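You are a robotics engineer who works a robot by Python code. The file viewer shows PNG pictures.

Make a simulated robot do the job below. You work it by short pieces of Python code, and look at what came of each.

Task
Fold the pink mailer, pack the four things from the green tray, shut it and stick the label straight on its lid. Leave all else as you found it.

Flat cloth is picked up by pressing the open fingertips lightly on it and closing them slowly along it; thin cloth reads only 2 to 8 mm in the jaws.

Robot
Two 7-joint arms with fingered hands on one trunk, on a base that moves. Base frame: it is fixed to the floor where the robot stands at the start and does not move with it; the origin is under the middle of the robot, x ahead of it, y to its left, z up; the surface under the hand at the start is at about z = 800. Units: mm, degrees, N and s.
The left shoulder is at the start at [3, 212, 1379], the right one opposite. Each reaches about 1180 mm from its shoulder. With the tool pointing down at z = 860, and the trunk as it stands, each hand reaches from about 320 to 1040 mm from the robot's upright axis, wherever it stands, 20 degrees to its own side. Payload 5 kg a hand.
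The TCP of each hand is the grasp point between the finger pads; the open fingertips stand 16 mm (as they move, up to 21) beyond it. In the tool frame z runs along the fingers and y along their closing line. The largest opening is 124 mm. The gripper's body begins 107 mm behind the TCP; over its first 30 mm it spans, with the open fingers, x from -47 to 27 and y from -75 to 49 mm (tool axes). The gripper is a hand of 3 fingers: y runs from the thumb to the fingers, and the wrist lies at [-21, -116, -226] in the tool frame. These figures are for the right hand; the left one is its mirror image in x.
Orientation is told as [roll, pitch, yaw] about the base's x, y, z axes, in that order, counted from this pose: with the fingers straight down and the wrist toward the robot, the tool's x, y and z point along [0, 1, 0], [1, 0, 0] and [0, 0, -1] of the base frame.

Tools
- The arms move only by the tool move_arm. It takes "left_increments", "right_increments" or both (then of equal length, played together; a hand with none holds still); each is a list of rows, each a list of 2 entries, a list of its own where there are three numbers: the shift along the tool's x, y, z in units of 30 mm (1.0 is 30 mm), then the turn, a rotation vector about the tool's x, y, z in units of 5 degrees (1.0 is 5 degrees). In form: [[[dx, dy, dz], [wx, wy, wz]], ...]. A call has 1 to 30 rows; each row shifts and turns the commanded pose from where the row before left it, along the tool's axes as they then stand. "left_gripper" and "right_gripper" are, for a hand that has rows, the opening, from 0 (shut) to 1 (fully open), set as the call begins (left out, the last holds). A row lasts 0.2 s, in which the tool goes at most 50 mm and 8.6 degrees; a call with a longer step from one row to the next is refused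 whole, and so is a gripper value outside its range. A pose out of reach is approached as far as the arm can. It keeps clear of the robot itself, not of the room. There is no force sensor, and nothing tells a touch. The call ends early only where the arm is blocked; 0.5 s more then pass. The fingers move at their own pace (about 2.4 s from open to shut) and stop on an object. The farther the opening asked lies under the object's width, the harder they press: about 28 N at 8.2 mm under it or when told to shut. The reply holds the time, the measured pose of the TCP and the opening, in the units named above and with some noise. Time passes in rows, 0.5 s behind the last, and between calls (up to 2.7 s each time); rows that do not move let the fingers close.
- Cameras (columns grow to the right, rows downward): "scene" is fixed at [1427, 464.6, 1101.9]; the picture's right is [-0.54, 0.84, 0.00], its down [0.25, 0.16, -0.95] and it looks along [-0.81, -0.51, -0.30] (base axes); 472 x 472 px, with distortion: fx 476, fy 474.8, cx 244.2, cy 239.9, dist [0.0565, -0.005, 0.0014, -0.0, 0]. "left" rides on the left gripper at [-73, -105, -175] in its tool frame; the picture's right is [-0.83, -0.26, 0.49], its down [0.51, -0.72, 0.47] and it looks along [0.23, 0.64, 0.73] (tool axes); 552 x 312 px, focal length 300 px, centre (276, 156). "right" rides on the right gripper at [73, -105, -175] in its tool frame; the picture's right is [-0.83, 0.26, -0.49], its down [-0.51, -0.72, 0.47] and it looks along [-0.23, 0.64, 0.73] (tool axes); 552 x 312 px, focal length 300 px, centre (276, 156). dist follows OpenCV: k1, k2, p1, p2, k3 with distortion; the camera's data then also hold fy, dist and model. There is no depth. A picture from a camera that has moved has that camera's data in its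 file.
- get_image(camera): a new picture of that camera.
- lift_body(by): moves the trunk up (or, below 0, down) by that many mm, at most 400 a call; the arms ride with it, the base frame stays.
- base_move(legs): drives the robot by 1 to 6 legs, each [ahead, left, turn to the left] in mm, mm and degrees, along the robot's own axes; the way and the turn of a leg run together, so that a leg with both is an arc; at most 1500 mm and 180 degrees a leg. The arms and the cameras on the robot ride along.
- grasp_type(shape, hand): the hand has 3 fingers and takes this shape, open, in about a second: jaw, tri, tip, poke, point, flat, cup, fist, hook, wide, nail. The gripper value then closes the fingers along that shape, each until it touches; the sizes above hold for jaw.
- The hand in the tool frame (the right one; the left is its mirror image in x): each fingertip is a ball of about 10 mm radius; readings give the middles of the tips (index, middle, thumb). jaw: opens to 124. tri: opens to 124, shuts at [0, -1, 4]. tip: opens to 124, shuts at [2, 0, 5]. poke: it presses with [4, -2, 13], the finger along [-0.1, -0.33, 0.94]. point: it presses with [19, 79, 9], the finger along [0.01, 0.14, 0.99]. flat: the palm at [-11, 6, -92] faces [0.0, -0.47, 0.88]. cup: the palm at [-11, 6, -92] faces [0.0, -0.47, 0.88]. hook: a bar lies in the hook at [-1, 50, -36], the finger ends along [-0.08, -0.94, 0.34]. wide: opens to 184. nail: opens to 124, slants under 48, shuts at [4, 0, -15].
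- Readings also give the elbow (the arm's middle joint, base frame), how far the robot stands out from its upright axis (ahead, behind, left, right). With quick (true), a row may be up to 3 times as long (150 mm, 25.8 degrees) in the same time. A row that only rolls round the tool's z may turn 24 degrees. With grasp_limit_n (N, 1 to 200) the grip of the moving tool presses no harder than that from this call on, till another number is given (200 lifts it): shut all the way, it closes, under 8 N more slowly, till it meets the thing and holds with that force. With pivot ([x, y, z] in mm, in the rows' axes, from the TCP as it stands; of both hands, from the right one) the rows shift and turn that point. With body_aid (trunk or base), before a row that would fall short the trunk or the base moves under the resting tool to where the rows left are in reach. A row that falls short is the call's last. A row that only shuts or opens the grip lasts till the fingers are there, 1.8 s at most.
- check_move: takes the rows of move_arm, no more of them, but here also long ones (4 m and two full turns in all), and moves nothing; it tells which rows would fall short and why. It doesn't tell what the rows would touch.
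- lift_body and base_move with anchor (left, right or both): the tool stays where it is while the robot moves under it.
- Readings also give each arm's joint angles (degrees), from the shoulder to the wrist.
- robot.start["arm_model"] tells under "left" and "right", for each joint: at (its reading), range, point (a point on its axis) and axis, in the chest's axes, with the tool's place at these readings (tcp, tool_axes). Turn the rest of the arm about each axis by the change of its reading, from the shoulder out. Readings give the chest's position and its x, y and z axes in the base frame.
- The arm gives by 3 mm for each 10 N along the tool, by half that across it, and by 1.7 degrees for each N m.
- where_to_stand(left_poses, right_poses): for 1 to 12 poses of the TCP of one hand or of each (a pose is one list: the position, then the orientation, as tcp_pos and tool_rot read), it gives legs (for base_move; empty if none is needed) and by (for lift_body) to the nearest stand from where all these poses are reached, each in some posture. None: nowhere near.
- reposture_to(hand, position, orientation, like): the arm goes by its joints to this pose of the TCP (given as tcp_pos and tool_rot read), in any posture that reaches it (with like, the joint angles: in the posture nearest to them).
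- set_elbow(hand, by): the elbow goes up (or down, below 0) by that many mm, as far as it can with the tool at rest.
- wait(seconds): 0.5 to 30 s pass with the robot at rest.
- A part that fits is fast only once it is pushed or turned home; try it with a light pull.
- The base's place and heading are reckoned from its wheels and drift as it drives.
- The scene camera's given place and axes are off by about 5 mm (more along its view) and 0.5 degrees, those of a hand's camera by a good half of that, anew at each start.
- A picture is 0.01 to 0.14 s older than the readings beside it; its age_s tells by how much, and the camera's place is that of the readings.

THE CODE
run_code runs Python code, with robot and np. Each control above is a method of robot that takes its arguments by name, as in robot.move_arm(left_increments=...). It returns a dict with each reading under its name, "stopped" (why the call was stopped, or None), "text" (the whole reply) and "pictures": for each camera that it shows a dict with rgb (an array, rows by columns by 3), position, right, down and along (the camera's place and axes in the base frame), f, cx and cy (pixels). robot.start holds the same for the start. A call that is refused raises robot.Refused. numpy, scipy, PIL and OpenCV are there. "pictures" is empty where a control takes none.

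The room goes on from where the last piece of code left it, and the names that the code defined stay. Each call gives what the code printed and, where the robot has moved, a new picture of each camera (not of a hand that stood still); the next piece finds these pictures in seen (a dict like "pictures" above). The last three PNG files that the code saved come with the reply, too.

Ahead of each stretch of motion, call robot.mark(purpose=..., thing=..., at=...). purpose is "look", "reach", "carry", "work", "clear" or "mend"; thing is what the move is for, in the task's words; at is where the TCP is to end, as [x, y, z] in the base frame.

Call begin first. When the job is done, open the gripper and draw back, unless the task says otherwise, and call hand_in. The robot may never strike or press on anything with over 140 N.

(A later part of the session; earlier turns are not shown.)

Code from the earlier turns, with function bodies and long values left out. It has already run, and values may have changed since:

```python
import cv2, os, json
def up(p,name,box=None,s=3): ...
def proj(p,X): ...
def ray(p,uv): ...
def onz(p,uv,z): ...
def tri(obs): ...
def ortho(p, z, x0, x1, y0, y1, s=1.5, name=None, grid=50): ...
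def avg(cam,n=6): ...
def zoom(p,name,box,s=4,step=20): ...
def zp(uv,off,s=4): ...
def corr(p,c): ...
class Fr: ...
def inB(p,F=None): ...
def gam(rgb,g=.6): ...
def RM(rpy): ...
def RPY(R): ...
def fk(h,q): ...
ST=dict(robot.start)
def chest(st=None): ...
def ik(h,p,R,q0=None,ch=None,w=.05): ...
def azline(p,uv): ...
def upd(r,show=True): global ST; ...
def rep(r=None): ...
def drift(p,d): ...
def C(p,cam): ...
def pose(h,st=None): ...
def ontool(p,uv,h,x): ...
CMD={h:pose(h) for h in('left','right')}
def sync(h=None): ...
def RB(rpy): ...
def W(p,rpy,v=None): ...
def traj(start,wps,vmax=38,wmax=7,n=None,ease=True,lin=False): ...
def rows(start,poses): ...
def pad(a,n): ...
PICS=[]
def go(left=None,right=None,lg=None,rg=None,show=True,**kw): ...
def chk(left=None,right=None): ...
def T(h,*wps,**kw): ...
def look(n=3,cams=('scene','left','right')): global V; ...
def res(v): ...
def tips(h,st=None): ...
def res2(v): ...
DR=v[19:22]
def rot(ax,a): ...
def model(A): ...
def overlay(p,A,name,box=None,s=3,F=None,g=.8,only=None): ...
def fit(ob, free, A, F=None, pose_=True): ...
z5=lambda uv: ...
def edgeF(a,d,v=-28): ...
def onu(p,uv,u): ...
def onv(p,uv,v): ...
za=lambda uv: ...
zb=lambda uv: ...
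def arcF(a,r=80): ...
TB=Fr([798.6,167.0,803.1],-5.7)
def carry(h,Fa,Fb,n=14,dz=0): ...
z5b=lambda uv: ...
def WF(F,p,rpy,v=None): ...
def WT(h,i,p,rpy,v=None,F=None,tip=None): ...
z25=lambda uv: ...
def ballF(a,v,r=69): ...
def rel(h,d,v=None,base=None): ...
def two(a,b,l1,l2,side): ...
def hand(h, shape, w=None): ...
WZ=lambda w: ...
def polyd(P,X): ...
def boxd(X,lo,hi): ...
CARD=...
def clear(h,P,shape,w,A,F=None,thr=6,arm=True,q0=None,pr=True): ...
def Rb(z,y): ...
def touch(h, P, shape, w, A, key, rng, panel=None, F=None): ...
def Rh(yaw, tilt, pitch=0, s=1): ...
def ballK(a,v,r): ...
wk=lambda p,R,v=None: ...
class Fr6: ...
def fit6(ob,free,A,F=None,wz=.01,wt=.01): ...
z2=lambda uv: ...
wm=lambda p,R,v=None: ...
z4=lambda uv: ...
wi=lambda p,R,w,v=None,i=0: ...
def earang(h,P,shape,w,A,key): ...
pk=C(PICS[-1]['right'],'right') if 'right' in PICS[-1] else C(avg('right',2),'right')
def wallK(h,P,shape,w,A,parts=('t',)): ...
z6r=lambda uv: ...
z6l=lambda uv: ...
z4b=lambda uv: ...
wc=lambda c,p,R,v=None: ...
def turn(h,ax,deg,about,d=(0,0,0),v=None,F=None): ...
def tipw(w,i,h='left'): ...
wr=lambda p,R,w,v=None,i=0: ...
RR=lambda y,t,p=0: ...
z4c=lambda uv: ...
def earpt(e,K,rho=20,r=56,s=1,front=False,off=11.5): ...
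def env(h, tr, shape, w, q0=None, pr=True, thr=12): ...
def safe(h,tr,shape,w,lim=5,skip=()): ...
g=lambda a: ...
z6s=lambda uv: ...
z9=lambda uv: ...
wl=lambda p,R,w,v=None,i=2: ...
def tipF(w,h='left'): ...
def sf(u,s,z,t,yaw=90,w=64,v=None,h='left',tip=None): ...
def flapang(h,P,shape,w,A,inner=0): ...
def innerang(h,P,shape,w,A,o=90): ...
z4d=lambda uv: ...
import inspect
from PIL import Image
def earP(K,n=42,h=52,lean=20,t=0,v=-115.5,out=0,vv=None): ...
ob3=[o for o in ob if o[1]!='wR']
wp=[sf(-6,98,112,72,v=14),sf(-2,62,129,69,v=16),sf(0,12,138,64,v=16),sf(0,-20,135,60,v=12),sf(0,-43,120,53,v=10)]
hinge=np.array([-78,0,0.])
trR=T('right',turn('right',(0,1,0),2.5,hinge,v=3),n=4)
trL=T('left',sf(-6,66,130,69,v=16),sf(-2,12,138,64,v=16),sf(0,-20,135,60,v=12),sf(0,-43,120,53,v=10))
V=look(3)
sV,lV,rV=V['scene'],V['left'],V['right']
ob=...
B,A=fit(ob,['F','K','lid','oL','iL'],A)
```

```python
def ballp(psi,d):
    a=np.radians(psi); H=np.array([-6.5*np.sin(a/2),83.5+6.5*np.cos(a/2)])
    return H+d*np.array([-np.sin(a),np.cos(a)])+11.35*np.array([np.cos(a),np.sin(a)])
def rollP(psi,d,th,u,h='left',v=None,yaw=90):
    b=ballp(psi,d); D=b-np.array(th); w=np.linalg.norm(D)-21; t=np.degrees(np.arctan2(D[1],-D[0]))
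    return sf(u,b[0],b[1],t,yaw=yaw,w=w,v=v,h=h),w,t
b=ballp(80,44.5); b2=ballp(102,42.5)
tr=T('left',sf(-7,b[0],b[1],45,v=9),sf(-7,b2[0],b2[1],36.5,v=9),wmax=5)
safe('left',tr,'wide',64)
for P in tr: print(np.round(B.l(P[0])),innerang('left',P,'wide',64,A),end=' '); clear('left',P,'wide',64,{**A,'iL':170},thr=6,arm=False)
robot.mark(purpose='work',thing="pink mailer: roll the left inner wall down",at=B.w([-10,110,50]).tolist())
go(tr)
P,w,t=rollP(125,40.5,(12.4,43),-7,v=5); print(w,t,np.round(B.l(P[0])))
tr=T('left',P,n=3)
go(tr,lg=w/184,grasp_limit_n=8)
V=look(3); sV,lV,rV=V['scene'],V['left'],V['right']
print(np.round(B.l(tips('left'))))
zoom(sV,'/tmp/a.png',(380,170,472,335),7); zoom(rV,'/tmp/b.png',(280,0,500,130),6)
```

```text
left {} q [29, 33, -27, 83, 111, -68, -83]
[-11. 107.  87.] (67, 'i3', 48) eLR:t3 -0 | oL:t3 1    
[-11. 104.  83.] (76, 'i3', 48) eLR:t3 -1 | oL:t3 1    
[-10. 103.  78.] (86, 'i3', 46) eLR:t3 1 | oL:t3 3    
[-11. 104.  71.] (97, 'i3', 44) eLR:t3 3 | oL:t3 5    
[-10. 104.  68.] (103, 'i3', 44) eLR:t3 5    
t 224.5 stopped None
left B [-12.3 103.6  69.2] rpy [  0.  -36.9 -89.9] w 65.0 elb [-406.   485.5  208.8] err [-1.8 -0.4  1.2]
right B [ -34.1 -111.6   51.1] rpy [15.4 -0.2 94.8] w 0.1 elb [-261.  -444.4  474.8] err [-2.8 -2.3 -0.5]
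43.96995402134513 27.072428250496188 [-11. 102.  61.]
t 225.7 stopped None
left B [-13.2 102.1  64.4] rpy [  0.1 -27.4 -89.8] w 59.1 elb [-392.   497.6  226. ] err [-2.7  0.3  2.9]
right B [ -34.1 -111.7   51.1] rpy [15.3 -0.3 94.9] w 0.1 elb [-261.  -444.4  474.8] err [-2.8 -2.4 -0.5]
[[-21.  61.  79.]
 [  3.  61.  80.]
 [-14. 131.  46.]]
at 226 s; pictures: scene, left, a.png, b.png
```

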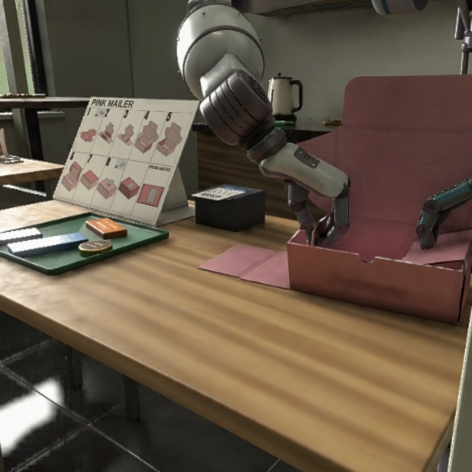

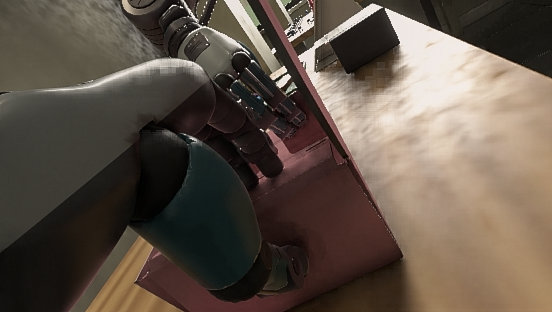

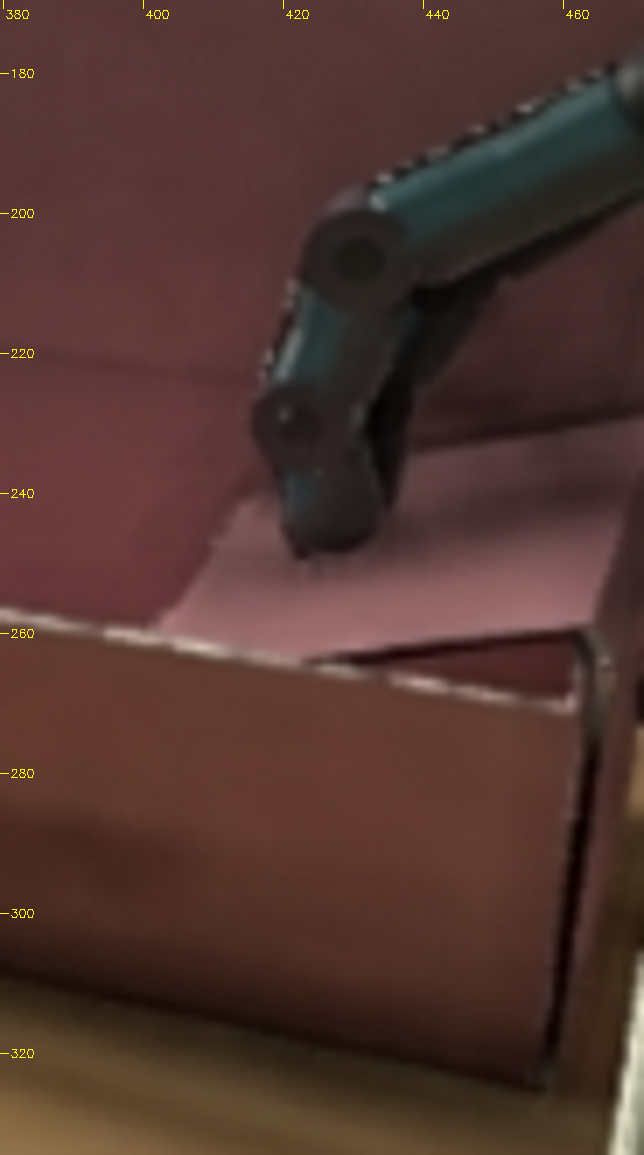

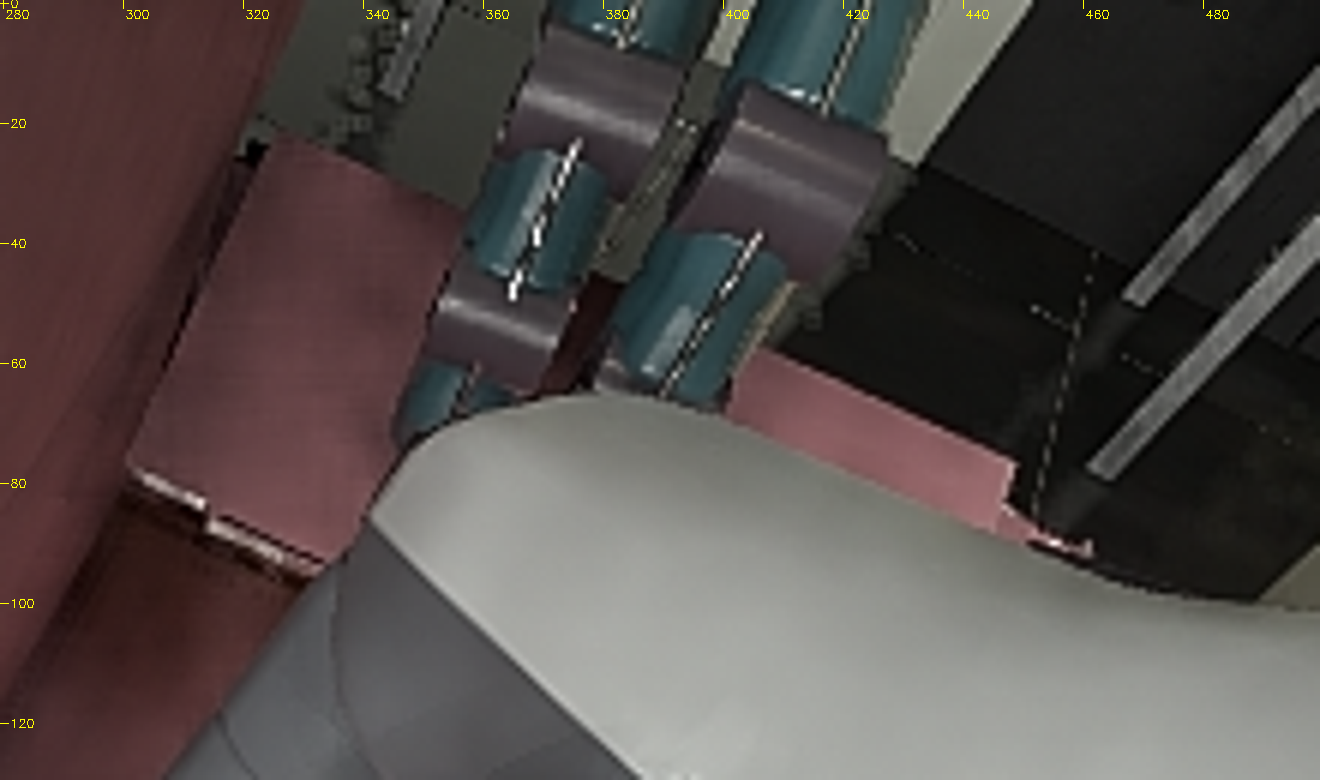

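```python
for w in (184,160):
    nm,c,r=hand('right','wide',w)
    for k in ['i2','i3','m3','t1','t2','t3']:
        i=[j for j,x in enumerate(nm) if x==k]; print(w,k,np.round(c[i]).astype(int).tolist())
A.update(iL=112)
def wideP(v=-104,z=42,tilt=32,yaw=0,pitch=0,u=0,out=0,vv=None,w=160):
    R=RR(yaw,tilt,pitch); mid=(tipw(w,2,'right')+(tipw(w,0,'right')+tipw(w,1,'right'))/2)/2
    return W(np.array([u,v,z])-R@mid-R[:,2]*out,R,vv)
for tilt in (28,33,38):
  for yaw in (-6,0,6):
    P=wideP(tilt=tilt,yaw=yaw); print(tilt,yaw,end=' ')
    clear('right',P,'wide',160,{**A,'K':90,'F':90,'lid':-2},thr=8)
```

```text
184 i2 [[10, 89, -76], [9, 93, -65], [9, 96, -54], [8, 99, -43]]
184 i3 [[8, 99, -43], [8, 102, -20]]
184 m3 [[-16, 99, -43], [-16, 102, -20]]
184 t1 [[5, -52, -121], [4, -59, -114], [4, -67, -107], [3, -74, -100], [3, -82, -93], [2, -89, -85], [2, -97, -78]]
184 t2 [[2, -97, -78], [1, -93, -68], [1, -90, -59], [0, -86, -49], [0, -82, -39]]
184 t3 [[0, -82, -39], [0, -93, -29], [0, -103, -20]]
160 i2 [[10, 86, -68], [9, 87, -57], [9, 89, -45], [8, 91, -34]]
160 i3 [[8, 91, -34], [8, 90, -11]]
160 m3 [[-16, 91, -34], [-16, 90, -11]]
160 t1 [[5, -52, -121], [4, -59, -113], [4, -65, -105], [3, -72, -97], [3, -79, -89], [2, -85, -81], [2, -92, -74]]
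160 t2 [[2, -92, -74], [1, -88, -64], [1, -84, -54], [0, -80, -44], [0, -76, -35]]
160 t3 [[0, -76, -35], [0, -84, -23], [0, -91, -11]]
28 -6 F:i2 2,i3 1,m2 4,m3 2 | K:t2 3,t3 -5 | eRF:i2 2,i3 5,m2 4,m3 6 | eRR:t2 3,t3 -5 | label:wrist -2 | card:forearm -17    q [53, 48, -82, 86, 163, -17, -37] e 0.1 elbTB [-390, -484, 339]
28 0 F:i2 1,i3 2,m2 8,m3 2 | K:t2 -5,t3 -8 | eRF:i2 1,i3 3,m2 8,m3 2 | eRR:t2 -5,t3 -8 | printer:wrist 5 | label:wrist 2 | card:forearm -8    q [49, 49, -79, 89, 163, -10, -37] e 0.1 elbTB [-407, -491, 328]
28 6 F:i2 5,i3 2,m3 1 | K:t2 -12,t3 -11 | eRF:i2 5,i3 3,m3 1 | eRR:t2 -13,t3 -12 | wR:t1 7 | printer:wrist 7 | card:forearm 3    q [45, 49, -75, 92, 163, -3, -37] e 0.1 elbTB [-425, -495, 316]
33 -6 F:i2 1,i3 0,m2 4,m3 2 | K:t2 2,t3 -6 | eRF:i2 1,i3 5,m2 4,m3 6 | eRR:t2 2,t3 -6 | card:forearm -14    q [59, 49, -90, 88, 163, -12, -37] e 0.1 elbTB [-373, -488, 366]
33 0 F:i2 1,i3 2,m2 8,m3 2 | K:t2 -6,t3 -8 | eRF:i2 1,i3 3,m2 8,m3 2 | eRR:t2 -6,t3 -8 | wR:t1 5 | card:forearm -6    q [56, 50, -87, 91, 163, -5, -36] e 0.1 elbTB [-387, -495, 357]
33 6 F:i2 4,i3 2,m3 2 | K:t2 -13,t3 -11 | eRF:i2 4,i3 4,m3 2 | eRR:t2 -14,t3 -12 | wR:t1 0 | card:forearm 22    q [30, 44, -51, 94, 75, -17, 38] e 0.7 elbTB [-478, -473, 252]
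38 -6 F:i2 1,i3 0,m2 4,m3 2 | K:t2 1,t3 -6 | eRF:i2 1,i3 6,m2 4,m3 6 | eRR:t2 0,t3 -6 | wR:t1 5 | card:forearm -3    q [65, 49, -98, 90, 163, -7, -36] e 0.1 elbTB [-355, -488, 395]
38 0 F:i2 1,i3 2,m2 8,m3 2 | K:t2 -7,t3 -8 | eRF:i2 1,i3 3,m2 8,m3 2 | eRR:t2 -8,t3 -7 | wR:t1 -1,t2 7 | card:forearm -0    q [63, 50, -96, 94, 163, 0, -34] e 0.1 elbTB [-365, -494, 389]
38 6 F:i2 3,i3 2,m3 2 | K:t2 -12,t3 -11 | eRF:i2 3,i3 4,m3 2 | eRR:t2 -12,t3 -11 | wR:t1 -6,t2 5    q [23, 38, -38, 96, 62, -28, 39] e 0.4 elbTB [-510, -442, 211]
at 226 s; pictures: none, as the robot has not moved
```

```python
print(ST['right_joint angles'])
def pathW(tilt,yaw,v=-106,z=44):
    a=W((-30,-130,105),[18,-2,80],25)
    b=W((-12,-175,128),[35,-4,38],30)
    c=wideP(v=v,z=z+4,tilt=tilt,yaw=yaw,out=85,vv=28)
    d=wideP(v=v,z=z,tilt=tilt,yaw=yaw,vv=16)
    return T('right',a,b,c,d)
for tilt in (33,38,43):
    for yaw in (-5,0,6):
        tr=pathW(tilt,yaw); print(tilt,yaw,end=' '); env('right',tr,'wide',184)
        q=None
        for P in tr: q,e,pts=ik('right',P[0],P[1],q)
        clear('right',tr[-1],'wide',165,{**A,'K':90,'F':90,'lid':-3},thr=6,q0=q)
```

```text
[84.5, 34.0, -110.2, 76.5, 132.0, -58.4, -73.4]
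33 -5 right {'card': (-27, 'forearm', 17), 'label': (17, 'wrist', 19), 'printer': (26, 'wrist', 20)} q [58, 49, -89, 89, 163, -11, -36]
F:i2 3,i3 3,m3 5 | K:t2 4,t3 -3 | eRF:i2 4,i3 6 | eRR:t2 3,t3 -3 | card:forearm -13    q [58, 49, -89, 89, 163, -11, -36] e 0.0 elbTB [-376, -491, 366]
33 0 right {'card': (-28, 'forearm', 16), 'label': (20, 'wrist', 20), 'printer': (23, 'wrist', 21)} q [56, 50, -87, 92, 162, -5, -35]
F:i2 4,i3 4,m3 4 | K:t2 -3,t3 -6 | eRF:i2 4,i3 6,m3 4 | eRR:t2 -3,t3 -6 | wR:t1 5 | card:forearm -6    q [56, 50, -87, 92, 162, -5, -35] e 0.0 elbTB [-388, -497, 359]
33 6 right {'card': (-18, 'forearm', 16), 'printer': (25, 'wrist', 20), 'label': (25, 'wrist', 20)} q [53, 51, -84, 95, 161, 3, -33]
F:i3 4,m3 6 | K:t2 -11,t3 -10 | eRF:i3 5,m3 6 | eRR:t2 -11,t3 -10 | wR:t1 0 | card:forearm 4    q [53, 51, -84, 95, 161, 3, -33] e 0.0 elbTB [-400, -501, 349]
38 -5 right {'card': (-5, 'forearm', 18), 'label': (36, 'wrist', 20)} q [65, 50, -98, 91, 162, -6, -34]
F:i2 3,i3 3,m3 5 | K:t2 2,t3 -3 | eRF:i2 3,i3 6 | eRR:t2 2,t3 -3 | wR:t1 4 | card:forearm -3    q [65, 50, -98, 91, 162, -6, -34] e 0.0 elbTB [-357, -491, 395]
38 0 right {'card': (-5, 'forearm', 18), 'label': (39, 'wrist', 20)} q [64, 50, -97, 94, 160, 0, -31]
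F:i2 3,i3 4,m3 4 | K:t2 -5,t3 -6 | eRF:i2 3,i3 5,m3 4 | eRR:t2 -5,t3 -6 | wR:t1 -1 | card:forearm 0    q [64, 50, -97, 94, 160, 0, -31] e 0.0 elbTB [-365, -496, 391]
38 6 right {'card': (-1, 'forearm', 17)} q [63, 51, -97, 97, 158, 8, -27]
F:i3 4 | K:t2 -13,t3 -12 | eRF:i3 5 | eRR:t2 -13,t3 -12 | wR:t1 -6,t2 4 | card:forearm 7    q [63, 51, -97, 97, 158, 8, -27] e 0.0 elbTB [-370, -499, 389]
43 -5 right {'card': (17, 'forearm', 20)} q [72, 49, -107, 93, 156, -1, -27]
F:i2 2,i3 3,m3 5 | K:t2 1,t3 -4 | eRF:i2 2,m3 6 | eRR:t2 0,t3 -4 | wR:t1 -2,t2 6 | card:forearm 19    q [72, 49, -107, 93, 156, -1, -27] e 0.0 elbTB [-336, -485, 427]
43 0 right {'card': (21, 'forearm', 20)} q [73, 49, -109, 96, 155, 6, -23]
F:i2 3,i3 4,m3 4 | K:t2 -6,t3 -6 | eRF:i2 3,i3 5,m3 4 | eRR:t2 -6,t3 -6 | wR:t1 -8,t2 3 | card:forearm 23    q [73, 49, -109, 96, 155, 6, -23] e 0.0 elbTB [-336, -487, 430]
43 6 right {'card': (27, 'forearm', 20)} q [75, 49, -112, 99, 156, 14, -19]
F:i2 5,i3 4 | K:t2 -14,t3 -12 | lid:t2 6 | eRF:i2 5,i3 5 | eRR:t2 -14,t3 -12 | wR:t1 -13,t2 1    q [75, 49, -112, 99, 156, 14, -19] e 0.0 elbTB [-333, -487, 436]
at 226 s; pictures: none, as the robot has not moved
```

```python
def swivels(h,P,ch,shape='wide',w=100):
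    # clearance of the arm for a set of postures reaching P
    out=[]
    for q0 in [[a,50,-a-30,95,q5,q6,q7] for a in (0,25,50,75,100) for q5,q6,q7 in((120,-40,-30),(-60,40,150))]:
        q,e,pts=ik(h,P[0],P[1],q0,ch=ch)
        if e>2: continue
        nm,c,r=hand(h,shape,w); X=c@P[1].T+P[0]
        X=np.r_[X,np.linspace(pts[3],pts[5],14),np.linspace(pts[1],pts[3],10)]; r=np.r_[r,np.linspace(62,50,14),[60]*10]; Z=TB.l(X)
        card=(np.min([polyd(Pn,Z) for Pn in CARD],0)-r).min(); pr=min((boxd(Z,[-268,-370,-3],[-152,-252,72])-r).min(),(boxd(Z,[-215,-350,69],[-112,-258,76])-r).min())
        out.append((int(TB.l(pts[3])[2]),int(card),int(pr),int(q[4]),int(q[5])))
    return sorted(out)
c0,Rc=chest()
for dl in (0,120,240):
    ch=(c0+[0,dl,0],Rc)
    print('base left',dl)
    print(' W',swivels('right',wideP(tilt=35,yaw=-3),ch))
    print(' flap',swivels('right',sf(0,100,95,52,w=40,h='right'),ch,w=40))
```

```text
base left 0
 W [(208, 27, 25, 85, -34), (304, -2, 25, 106, -15), (349, -9, 25, -47, 8), (349, -8, 25, 131, -8), (350, -9, 25, -47, 8), (350, -8, 25, -47, 8), (357, -9, 25, -40, 7), (357, -9, 25, 139, -7), (362, -9, 25, -34, 7), (362, -9, 25, 145, -7)]
 flap [(240, -23, 27, -53, 96), (240, -23, 27, 126, -96), (260, -37, 27, -44, 92), (260, -37, 27, 135, -92), (286, -51, 27, -34, 89), (286, -51, 27, 145, -89), (317, -57, 27, -22, 86), (317, -57, 27, 157, -86), (331, -48, 27, 162, -85), (350, -34, 27, -9, 84)]
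base left 120
 W [(257, 67, 25, 107, -35), (301, 54, 25, -59, 28), (306, 53, 25, -57, 27), (306, 53, 25, 122, -27), (342, 47, 25, -42, 22), (342, 47, 25, 137, -22), (366, 45, 25, -29, 20), (366, 45, 25, 150, -20), (384, 44, 25, -18, 18), (384, 44, 25, 161, -18)]
 flap [(287, 40, 27, -55, 109), (287, 40, 27, 124, -109), (300, 36, 27, -45, 107), (300, 36, 27, 134, -107), (315, 31, 27, -33, 104), (315, 32, 27, 146, -104), (333, 30, 27, -21, 103), (333, 30, 27, 158, -103), (340, 29, 27, 162, -102), (352, 30, 27, -9, 102)]
base left 240
 W [(276, 119, 25, -61, 45), (276, 119, 25, 118, -45), (316, 109, 25, -48, 39), (316, 109, 25, 131, -39), (354, 102, 25, -33, 35), (354, 102, 25, 146, -35), (388, 99, 25, 160, -32), (388, 100, 25, -19, 32), (393, 99, 25, 162, -32), (418, 99, 25, -4, 31)]
 flap []
at 226 s; pictures: none, as the robot has not moved
```

```python
print({k:ST[k] for k in ST if 'base' in k or 'stand' in k or 'out' in k})
print(len(PICS))
# which stored pictures see the floor left of the robot?
pts=np.array([[x,y,0] for x in(-200,100,400) for y in(600,750)],float)
best=[]
for i,pp in enumerate(PICS):
    for c,p in (pp or {}).items():
        try:
            p=C(p,c) if 'position' in p else None
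        except Exception as e: continue
        if p is None: continue
        ok=(pts-p['position'])@p['along']>50; uv=proj(p,pts); H,Wd=p['rgb'].shape[:2]
        n=int((ok&(uv[:,0]>0)&(uv[:,0]<Wd)&(uv[:,1]>0)&(uv[:,1]<H)).sum())
        if n: best.append((n,i,c))
print(sorted(best)[::-1][:10])
```

```text
{'stands out': [767.0, 260.0, 571.0, 545.0], "left joints allow a turn about the tool's z of": [120.0, -160.0], "right joints allow a turn about the tool's z of": [50.0, -120.0]}
79
[]
at 226 s; pictures: none, as the robot has not moved
```

```python
print([k for k in ST if k not in('text','pictures')])
def cover(p,pts):
    ok=(pts-p['position'])@p['along']>50; uv=proj(p,pts); H,Wd=p['rgb'].shape[:2]
    return ok&(uv[:,0]>0)&(uv[:,0]<Wd)&(uv[:,1]>0)&(uv[:,1]<H)
pts=np.array([[x,y,z] for x in(-150,100,350) for y in(600,720) for z in (0,300)],float)
best=[]
for i,pp in enumerate(PICS):
    for c,p in (pp or {}).items():
        best.append((int(cover(p,pts).sum()),i,c))
for c,p in robot.start['pictures'].items(): best.append((int(cover(p,pts).sum()),-1,c))
for k,p in list(globals().items()):
    if isinstance(p,dict) and 'rgb' in p and 'position' in p: best.append((int(cover(p,pts).sum()),-2,k))
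print(sorted(best)[::-1][:10])
```

```text
['stopped', 'time', 'left_tcp_pos', 'left_tool_rot', 'left_grip_width', 'left_shape', 'left_fingertips', 'left_joint angles', 'left_elbow', 'right_tcp_pos', 'right_tool_rot', 'right_grip_width', 'right_shape', 'right_fingertips', 'right_joint angles', 'right_elbow', 'trunk travel left (down, up)', 'robot x, y, heading', 'stands out', 'chest position', 'chest axes', 'arm_model', "left joints allow a turn about the tool's z of", "right joints allow a turn about the tool's z of"]
[(12, -2, 'rV'), (3, -2, 'pk'), (0, -1, 'scene'), (0, -1, 'right'), (0, -1, 'left'), (0, -2, 'sV'), (0, -2, 'p'), (0, -2, 'lV'), (0, -2, 'cs_'), (0, -2, 'cr')]
at 226 s; pictures: none, as the robot has not moved
```

```python
out=[]
for p in (rV,pk):
    im=np.array(Image.fromarray(gam(p['rgb'],.5)).resize((p['rgb'].shape[1]*2,p['rgb'].shape[0]*2),Image.BICUBIC))
    for X,ok in zip(pts,cover(p,pts)):
        if ok:
            uv=proj(p,X[None])[0]*2; cv2.circle(im,(int(uv[0]),int(uv[1])),4,(0,255,0) if X[2]==0 else (255,255,0),-1)
    out.append(im)
Image.fromarray(out[0]).save('/tmp/a.png'); Image.fromarray(out[1]).save('/tmp/b.png')
print(ST['robot x, y, heading'])
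```

```text
[112.1, 268.6, -0.4]
at 226 s; pictures: a.png, b.png
```

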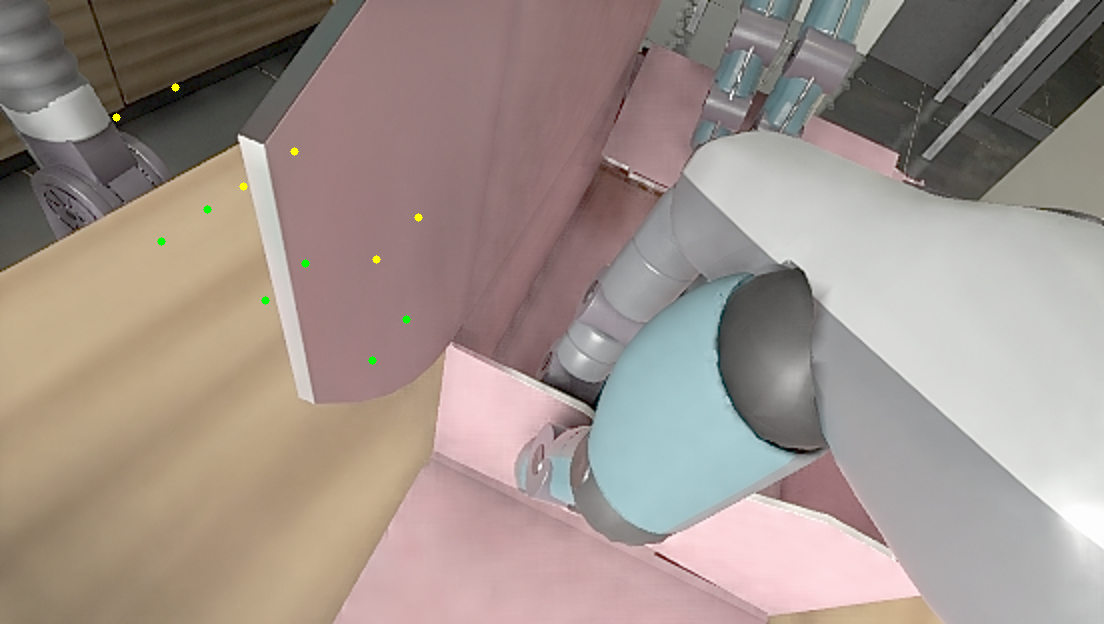

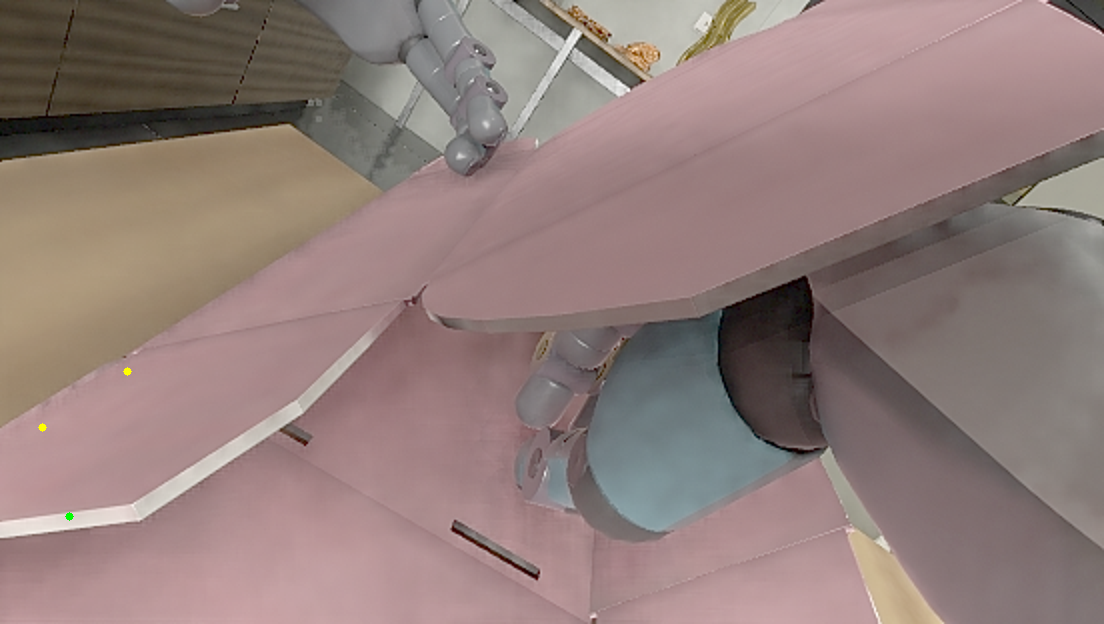

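```python
print(np.round(onz(rV,(60,60),0)),np.round(onz(rV,(130,28),0)))
robot.mark(purpose='reach',thing="pink mailer: stand where the right arm clears the card stand",at=CMD['right'][0].tolist())
r=robot.base_move(legs=[[0,130,0]],anchor='both'); print(r['text'][:300]); upd(r,False); rep(r)
V=look(3); sV,lV,rV=V['scene'],V['left'],V['right']
print(ST['robot x, y, heading'],ST['right_joint angles'],ST['left_joint angles'])
overlay(sV,A,'/tmp/a.png',(190,60,472,330),4); overlay(rV,A,'/tmp/b.png',None,2.5); overlay(lV,A,'/tmp/c.png',None,2.5)
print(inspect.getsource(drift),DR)
```

```text
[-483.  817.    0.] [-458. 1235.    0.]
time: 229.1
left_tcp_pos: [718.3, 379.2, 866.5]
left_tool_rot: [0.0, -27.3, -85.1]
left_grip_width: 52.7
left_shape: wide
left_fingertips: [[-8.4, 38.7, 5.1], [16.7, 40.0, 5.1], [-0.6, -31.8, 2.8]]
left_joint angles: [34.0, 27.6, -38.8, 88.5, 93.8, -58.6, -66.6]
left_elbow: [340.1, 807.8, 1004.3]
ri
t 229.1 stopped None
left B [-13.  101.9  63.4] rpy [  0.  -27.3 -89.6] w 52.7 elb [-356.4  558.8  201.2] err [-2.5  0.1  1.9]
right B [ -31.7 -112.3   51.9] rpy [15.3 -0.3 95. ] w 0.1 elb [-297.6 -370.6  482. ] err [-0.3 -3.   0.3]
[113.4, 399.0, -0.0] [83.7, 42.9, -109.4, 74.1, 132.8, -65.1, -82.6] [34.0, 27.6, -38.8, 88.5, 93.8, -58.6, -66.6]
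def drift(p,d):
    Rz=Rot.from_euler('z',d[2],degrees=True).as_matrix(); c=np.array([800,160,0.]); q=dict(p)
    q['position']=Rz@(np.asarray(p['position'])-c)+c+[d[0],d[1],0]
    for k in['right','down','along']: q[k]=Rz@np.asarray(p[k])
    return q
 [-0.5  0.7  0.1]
at 229 s; pictures: scene, left, a.png, b.png, c.png
```

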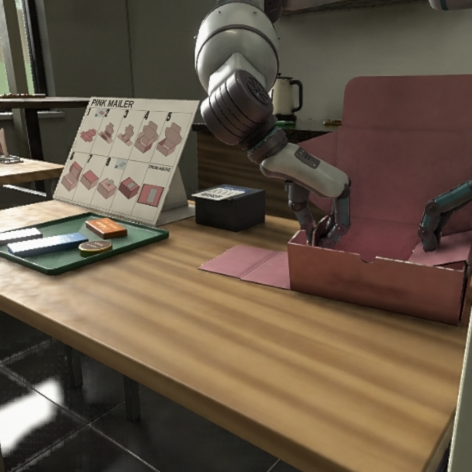

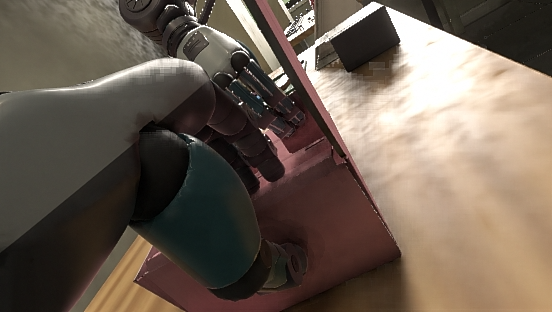

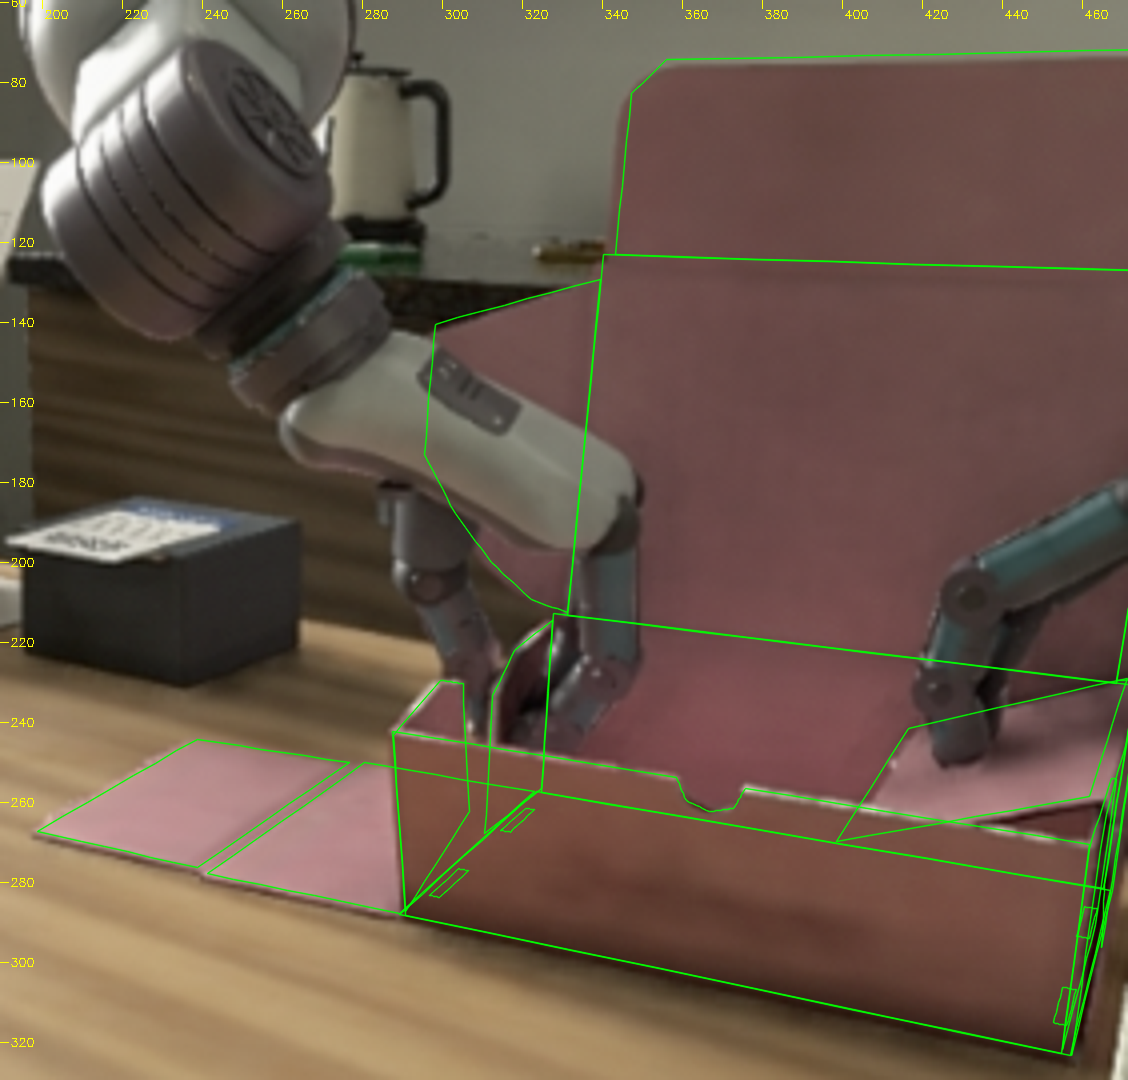

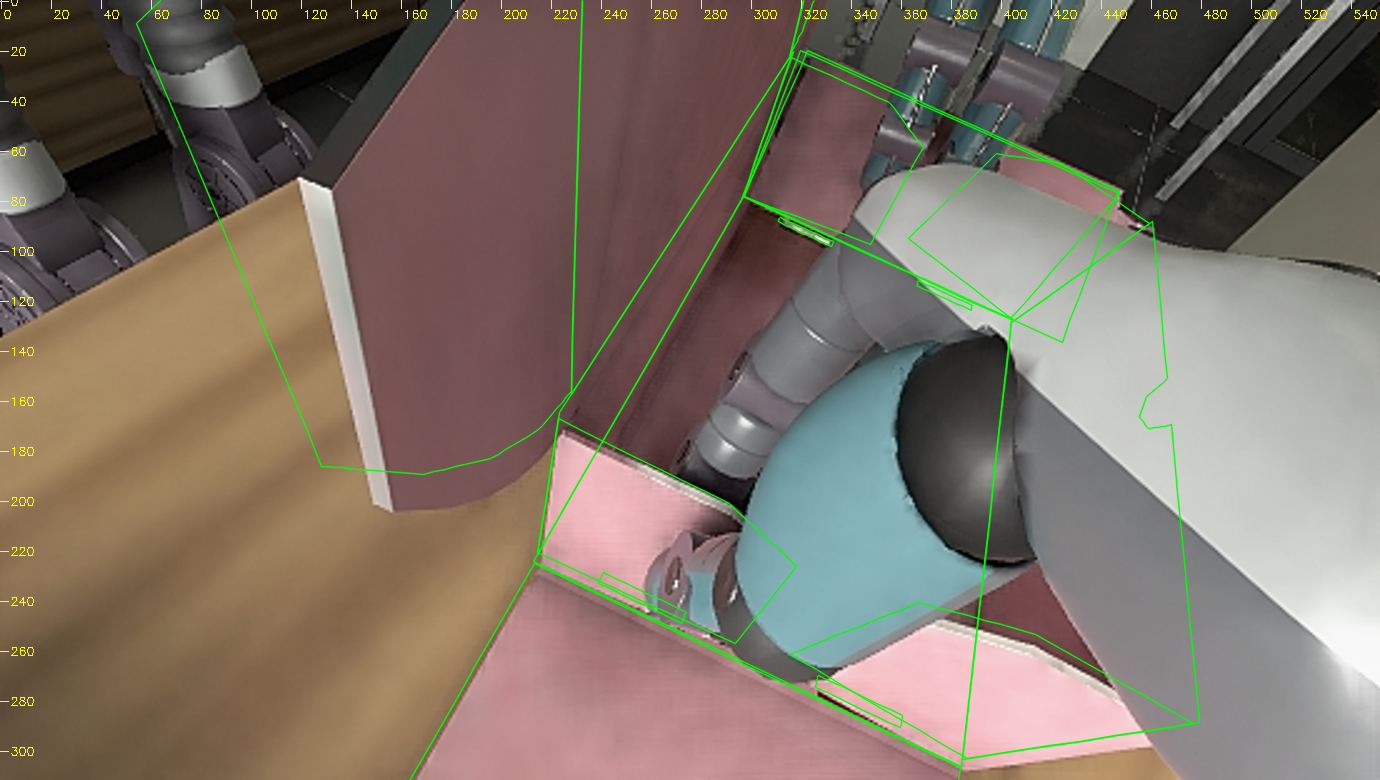

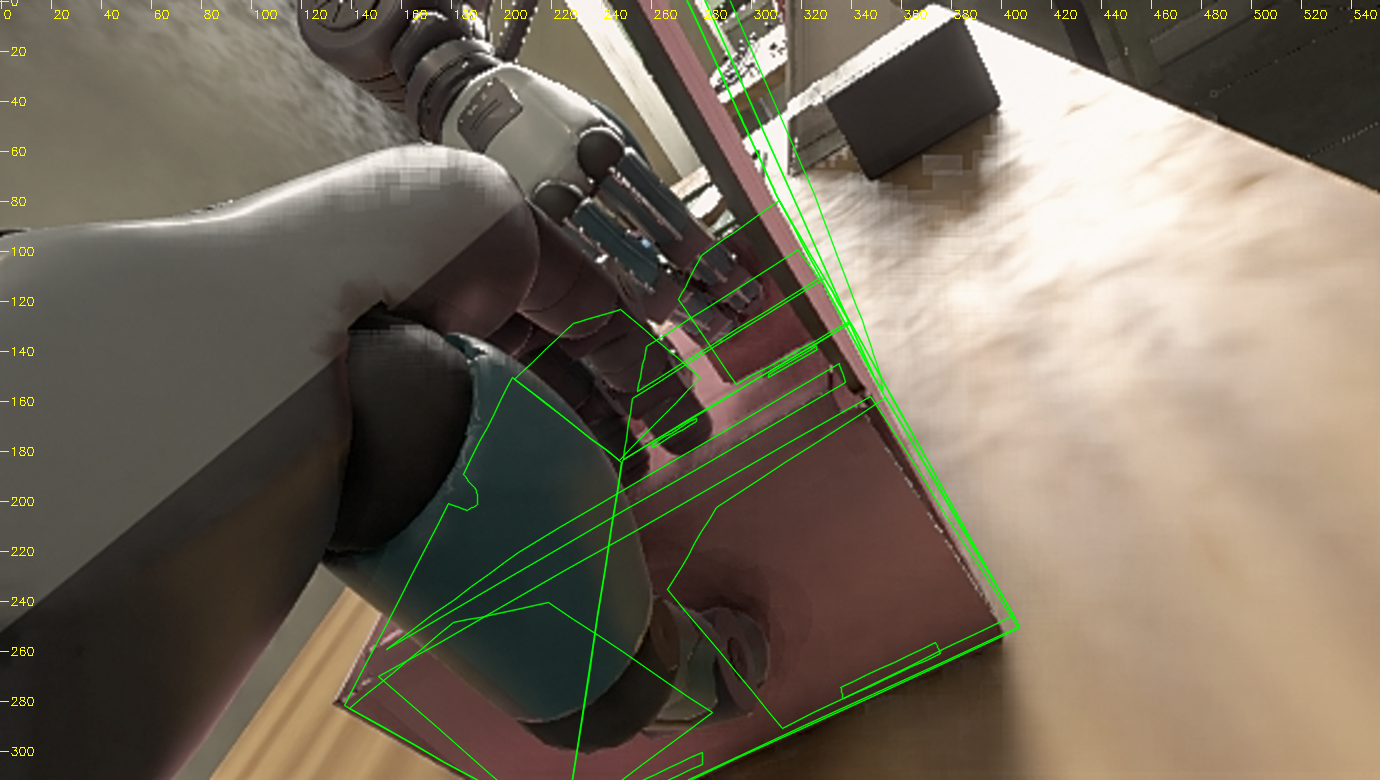

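```python
print(np.round(B.l(tips('left')),1)); 
b=B.l(tips('left'))[:2].mean(0); 
from scipy.optimize import least_squares
s=least_squares(lambda x:ballp(*x)-[b[1]-117.5,b[2]],[115,45]); print(s.x)
zoom(look(8,('scene',))['scene'],'/tmp/a.png',(420,225,472,300),14); zoom(lV,'/tmp/b.png',(110,210,220,312),8)
V={'scene':sV,'left':lV,'right':rV}
```

```text
[[-21.1  65.1  76.6]
 [  4.   64.1  77.2]
 [-13.8 128.8  46.3]]
[115.5  47.1]
at 229 s; pictures: a.png, b.png
```

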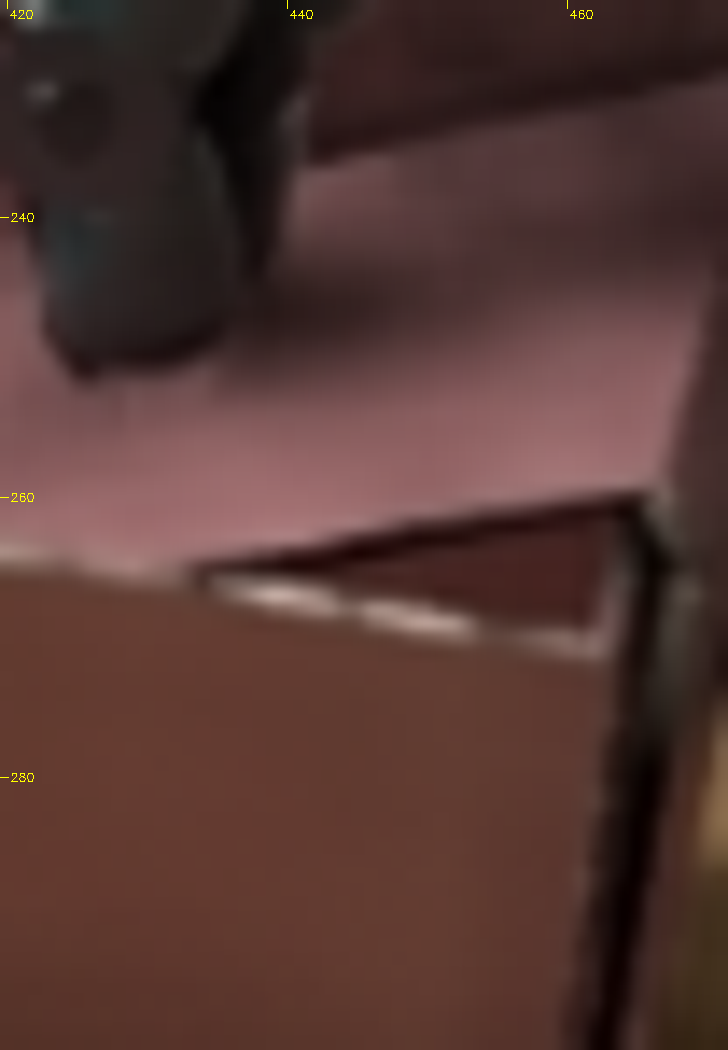

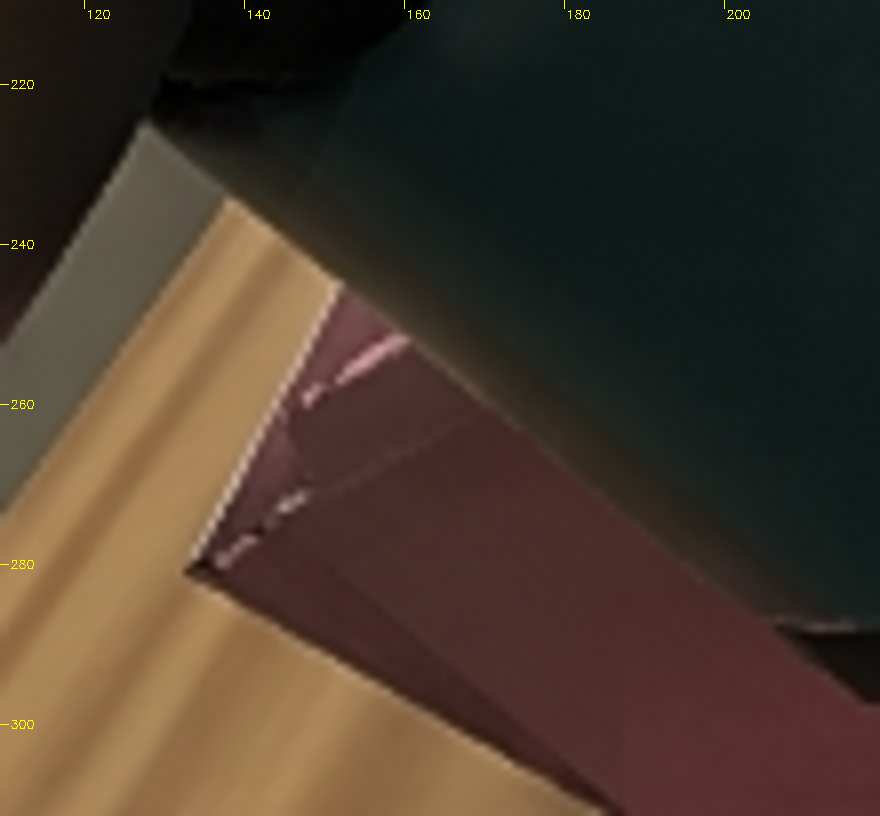

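```python
sync('right'); 
At={**A,'K':77,'lid':-5,'F':77,'eRR':80,'iL':115}
a=W((-28,-122,108),[17,-2,84],25)
b=W((-8,-168,128),[33,-4,42],30)
c=wideP(v=-106,z=46,tilt=36,yaw=-3,out=85,vv=28)
d=wideP(v=-104,z=40,tilt=35,yaw=-3,vv=16)
trW=T('right',a,b,c,d)
clear('right',CMD['right'],'wide',184,A,thr=8,arm=False)
for k,P in enumerate(trW):
    print(k,np.round(B.l(P[0])),end=' '); clear('right',P,'wide',184,At,thr=7,arm=False)
env('right',trW,'wide',184)
```

```text
0 [ -31. -114.   67.]     
1 [ -30. -118.   95.]     
2 [ -28. -123.  109.]     
3 [ -25. -130.  115.]     
4 [ -22. -139.  119.]     
5 [ -19. -148.  123.]     
6 [ -15. -157.  125.]     
7 [ -12. -164.  127.]     
8 [  -9. -168.  128.]     
9 [  -6. -168.  127.]     
10 [  -4. -168.  124.]     
11 [  -1. -168.  118.]     
12 [   1. -167.  112.]     
13 [   3. -166.  104.]     
14 [   4. -165.   96.]     
15 [   4. -163.   88.]     
16 [   4. -158.   80.]     
17 [   4. -148.   71.]     
18 [   3. -135.   62.]     
19 [   3. -119.   51.] F:i3 4 | eRF:i3 4    
20 [   1. -102.   40.] F:i2 2,i3 0 | K:t3 1 | eRF:i2 2,i3 2 | eRR:t3 1    
21 [  0. -93.  35.] F:i2 -4,i3 -2,m3 6 | K:t2 5,t3 -5 | eRF:i2 -4,i3 -2,m3 6 | eRR:t2 -1,t3 -5 | wR:t1 7    
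right {'card': (21, 'forearm', 16), 'label': (24, 'wrist', 21), 'printer': (29, 'wrist', 21)} q [54, 57, -84, 86, 163, -20, -39]
at 229 s; pictures: none, as the robot has not moved
```

```python
c=wideP(v=-106,z=44,tilt=41,yaw=-3,out=72,vv=28)
d0=wideP(v=-104,z=40,tilt=37,yaw=-3,out=30,vv=20)
trW=T('right',a,b,c,d0)
for k,P in enumerate(trW[10:]): clear('right',P,'wide',184,At,thr=7,arm=False)
safe('right',trW,'wide',184,lim=22)
robot.mark(purpose='reach',thing="pink mailer: squeeze its front and back walls upright",at=trW[-1][0].tolist())
r=robot.grasp_type(shape='wide',hand='right'); upd(r,False)
go(None,trW)
V=look(3); sV,lV,rV=V['scene'],V['left'],V['right']
print(np.round(B.l(tips('right'))),np.round(B.l(tips('left'))),TB.l(ST['right_elbow']))
overlay(sV,At,'/tmp/a.png',(190,60,472,330),4); overlay(rV,At,'/tmp/b.png',None,2.5); overlay(lV,At,'/tmp/c.png',None,2.5)
```

```text
F:i3 1 | eRF:i3 1    
right {'card': (38, 'forearm', 15), 'label': (36, 'wrist', 17)} q [59, 60, -88, 87, 163, -20, -38]
t 235.0 stopped None
left B [-13.2 102.   63.6] rpy [ -0.1 -27.3 -89.6] w 50.0 elb [-355.6  563.   203. ] err [-2.7  0.2  2.1]
right B [  -0.8 -116.7   53.3] rpy [52.9  0.   2.7] w 184.0 elb [-474.5 -452.3  376.8] err [-2.6  0.7  0.9]
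[[ 101. -123.   72.]
 [ 102. -134.   52.]
 [-103. -137.   65.]] [[-21.  67.  76.]
 [  3.  66.  78.]
 [-14. 127.  47.]] [-457.  -424.   376.8]
at 235 s; pictures: scene, right, a.png, b.png, c.png
```

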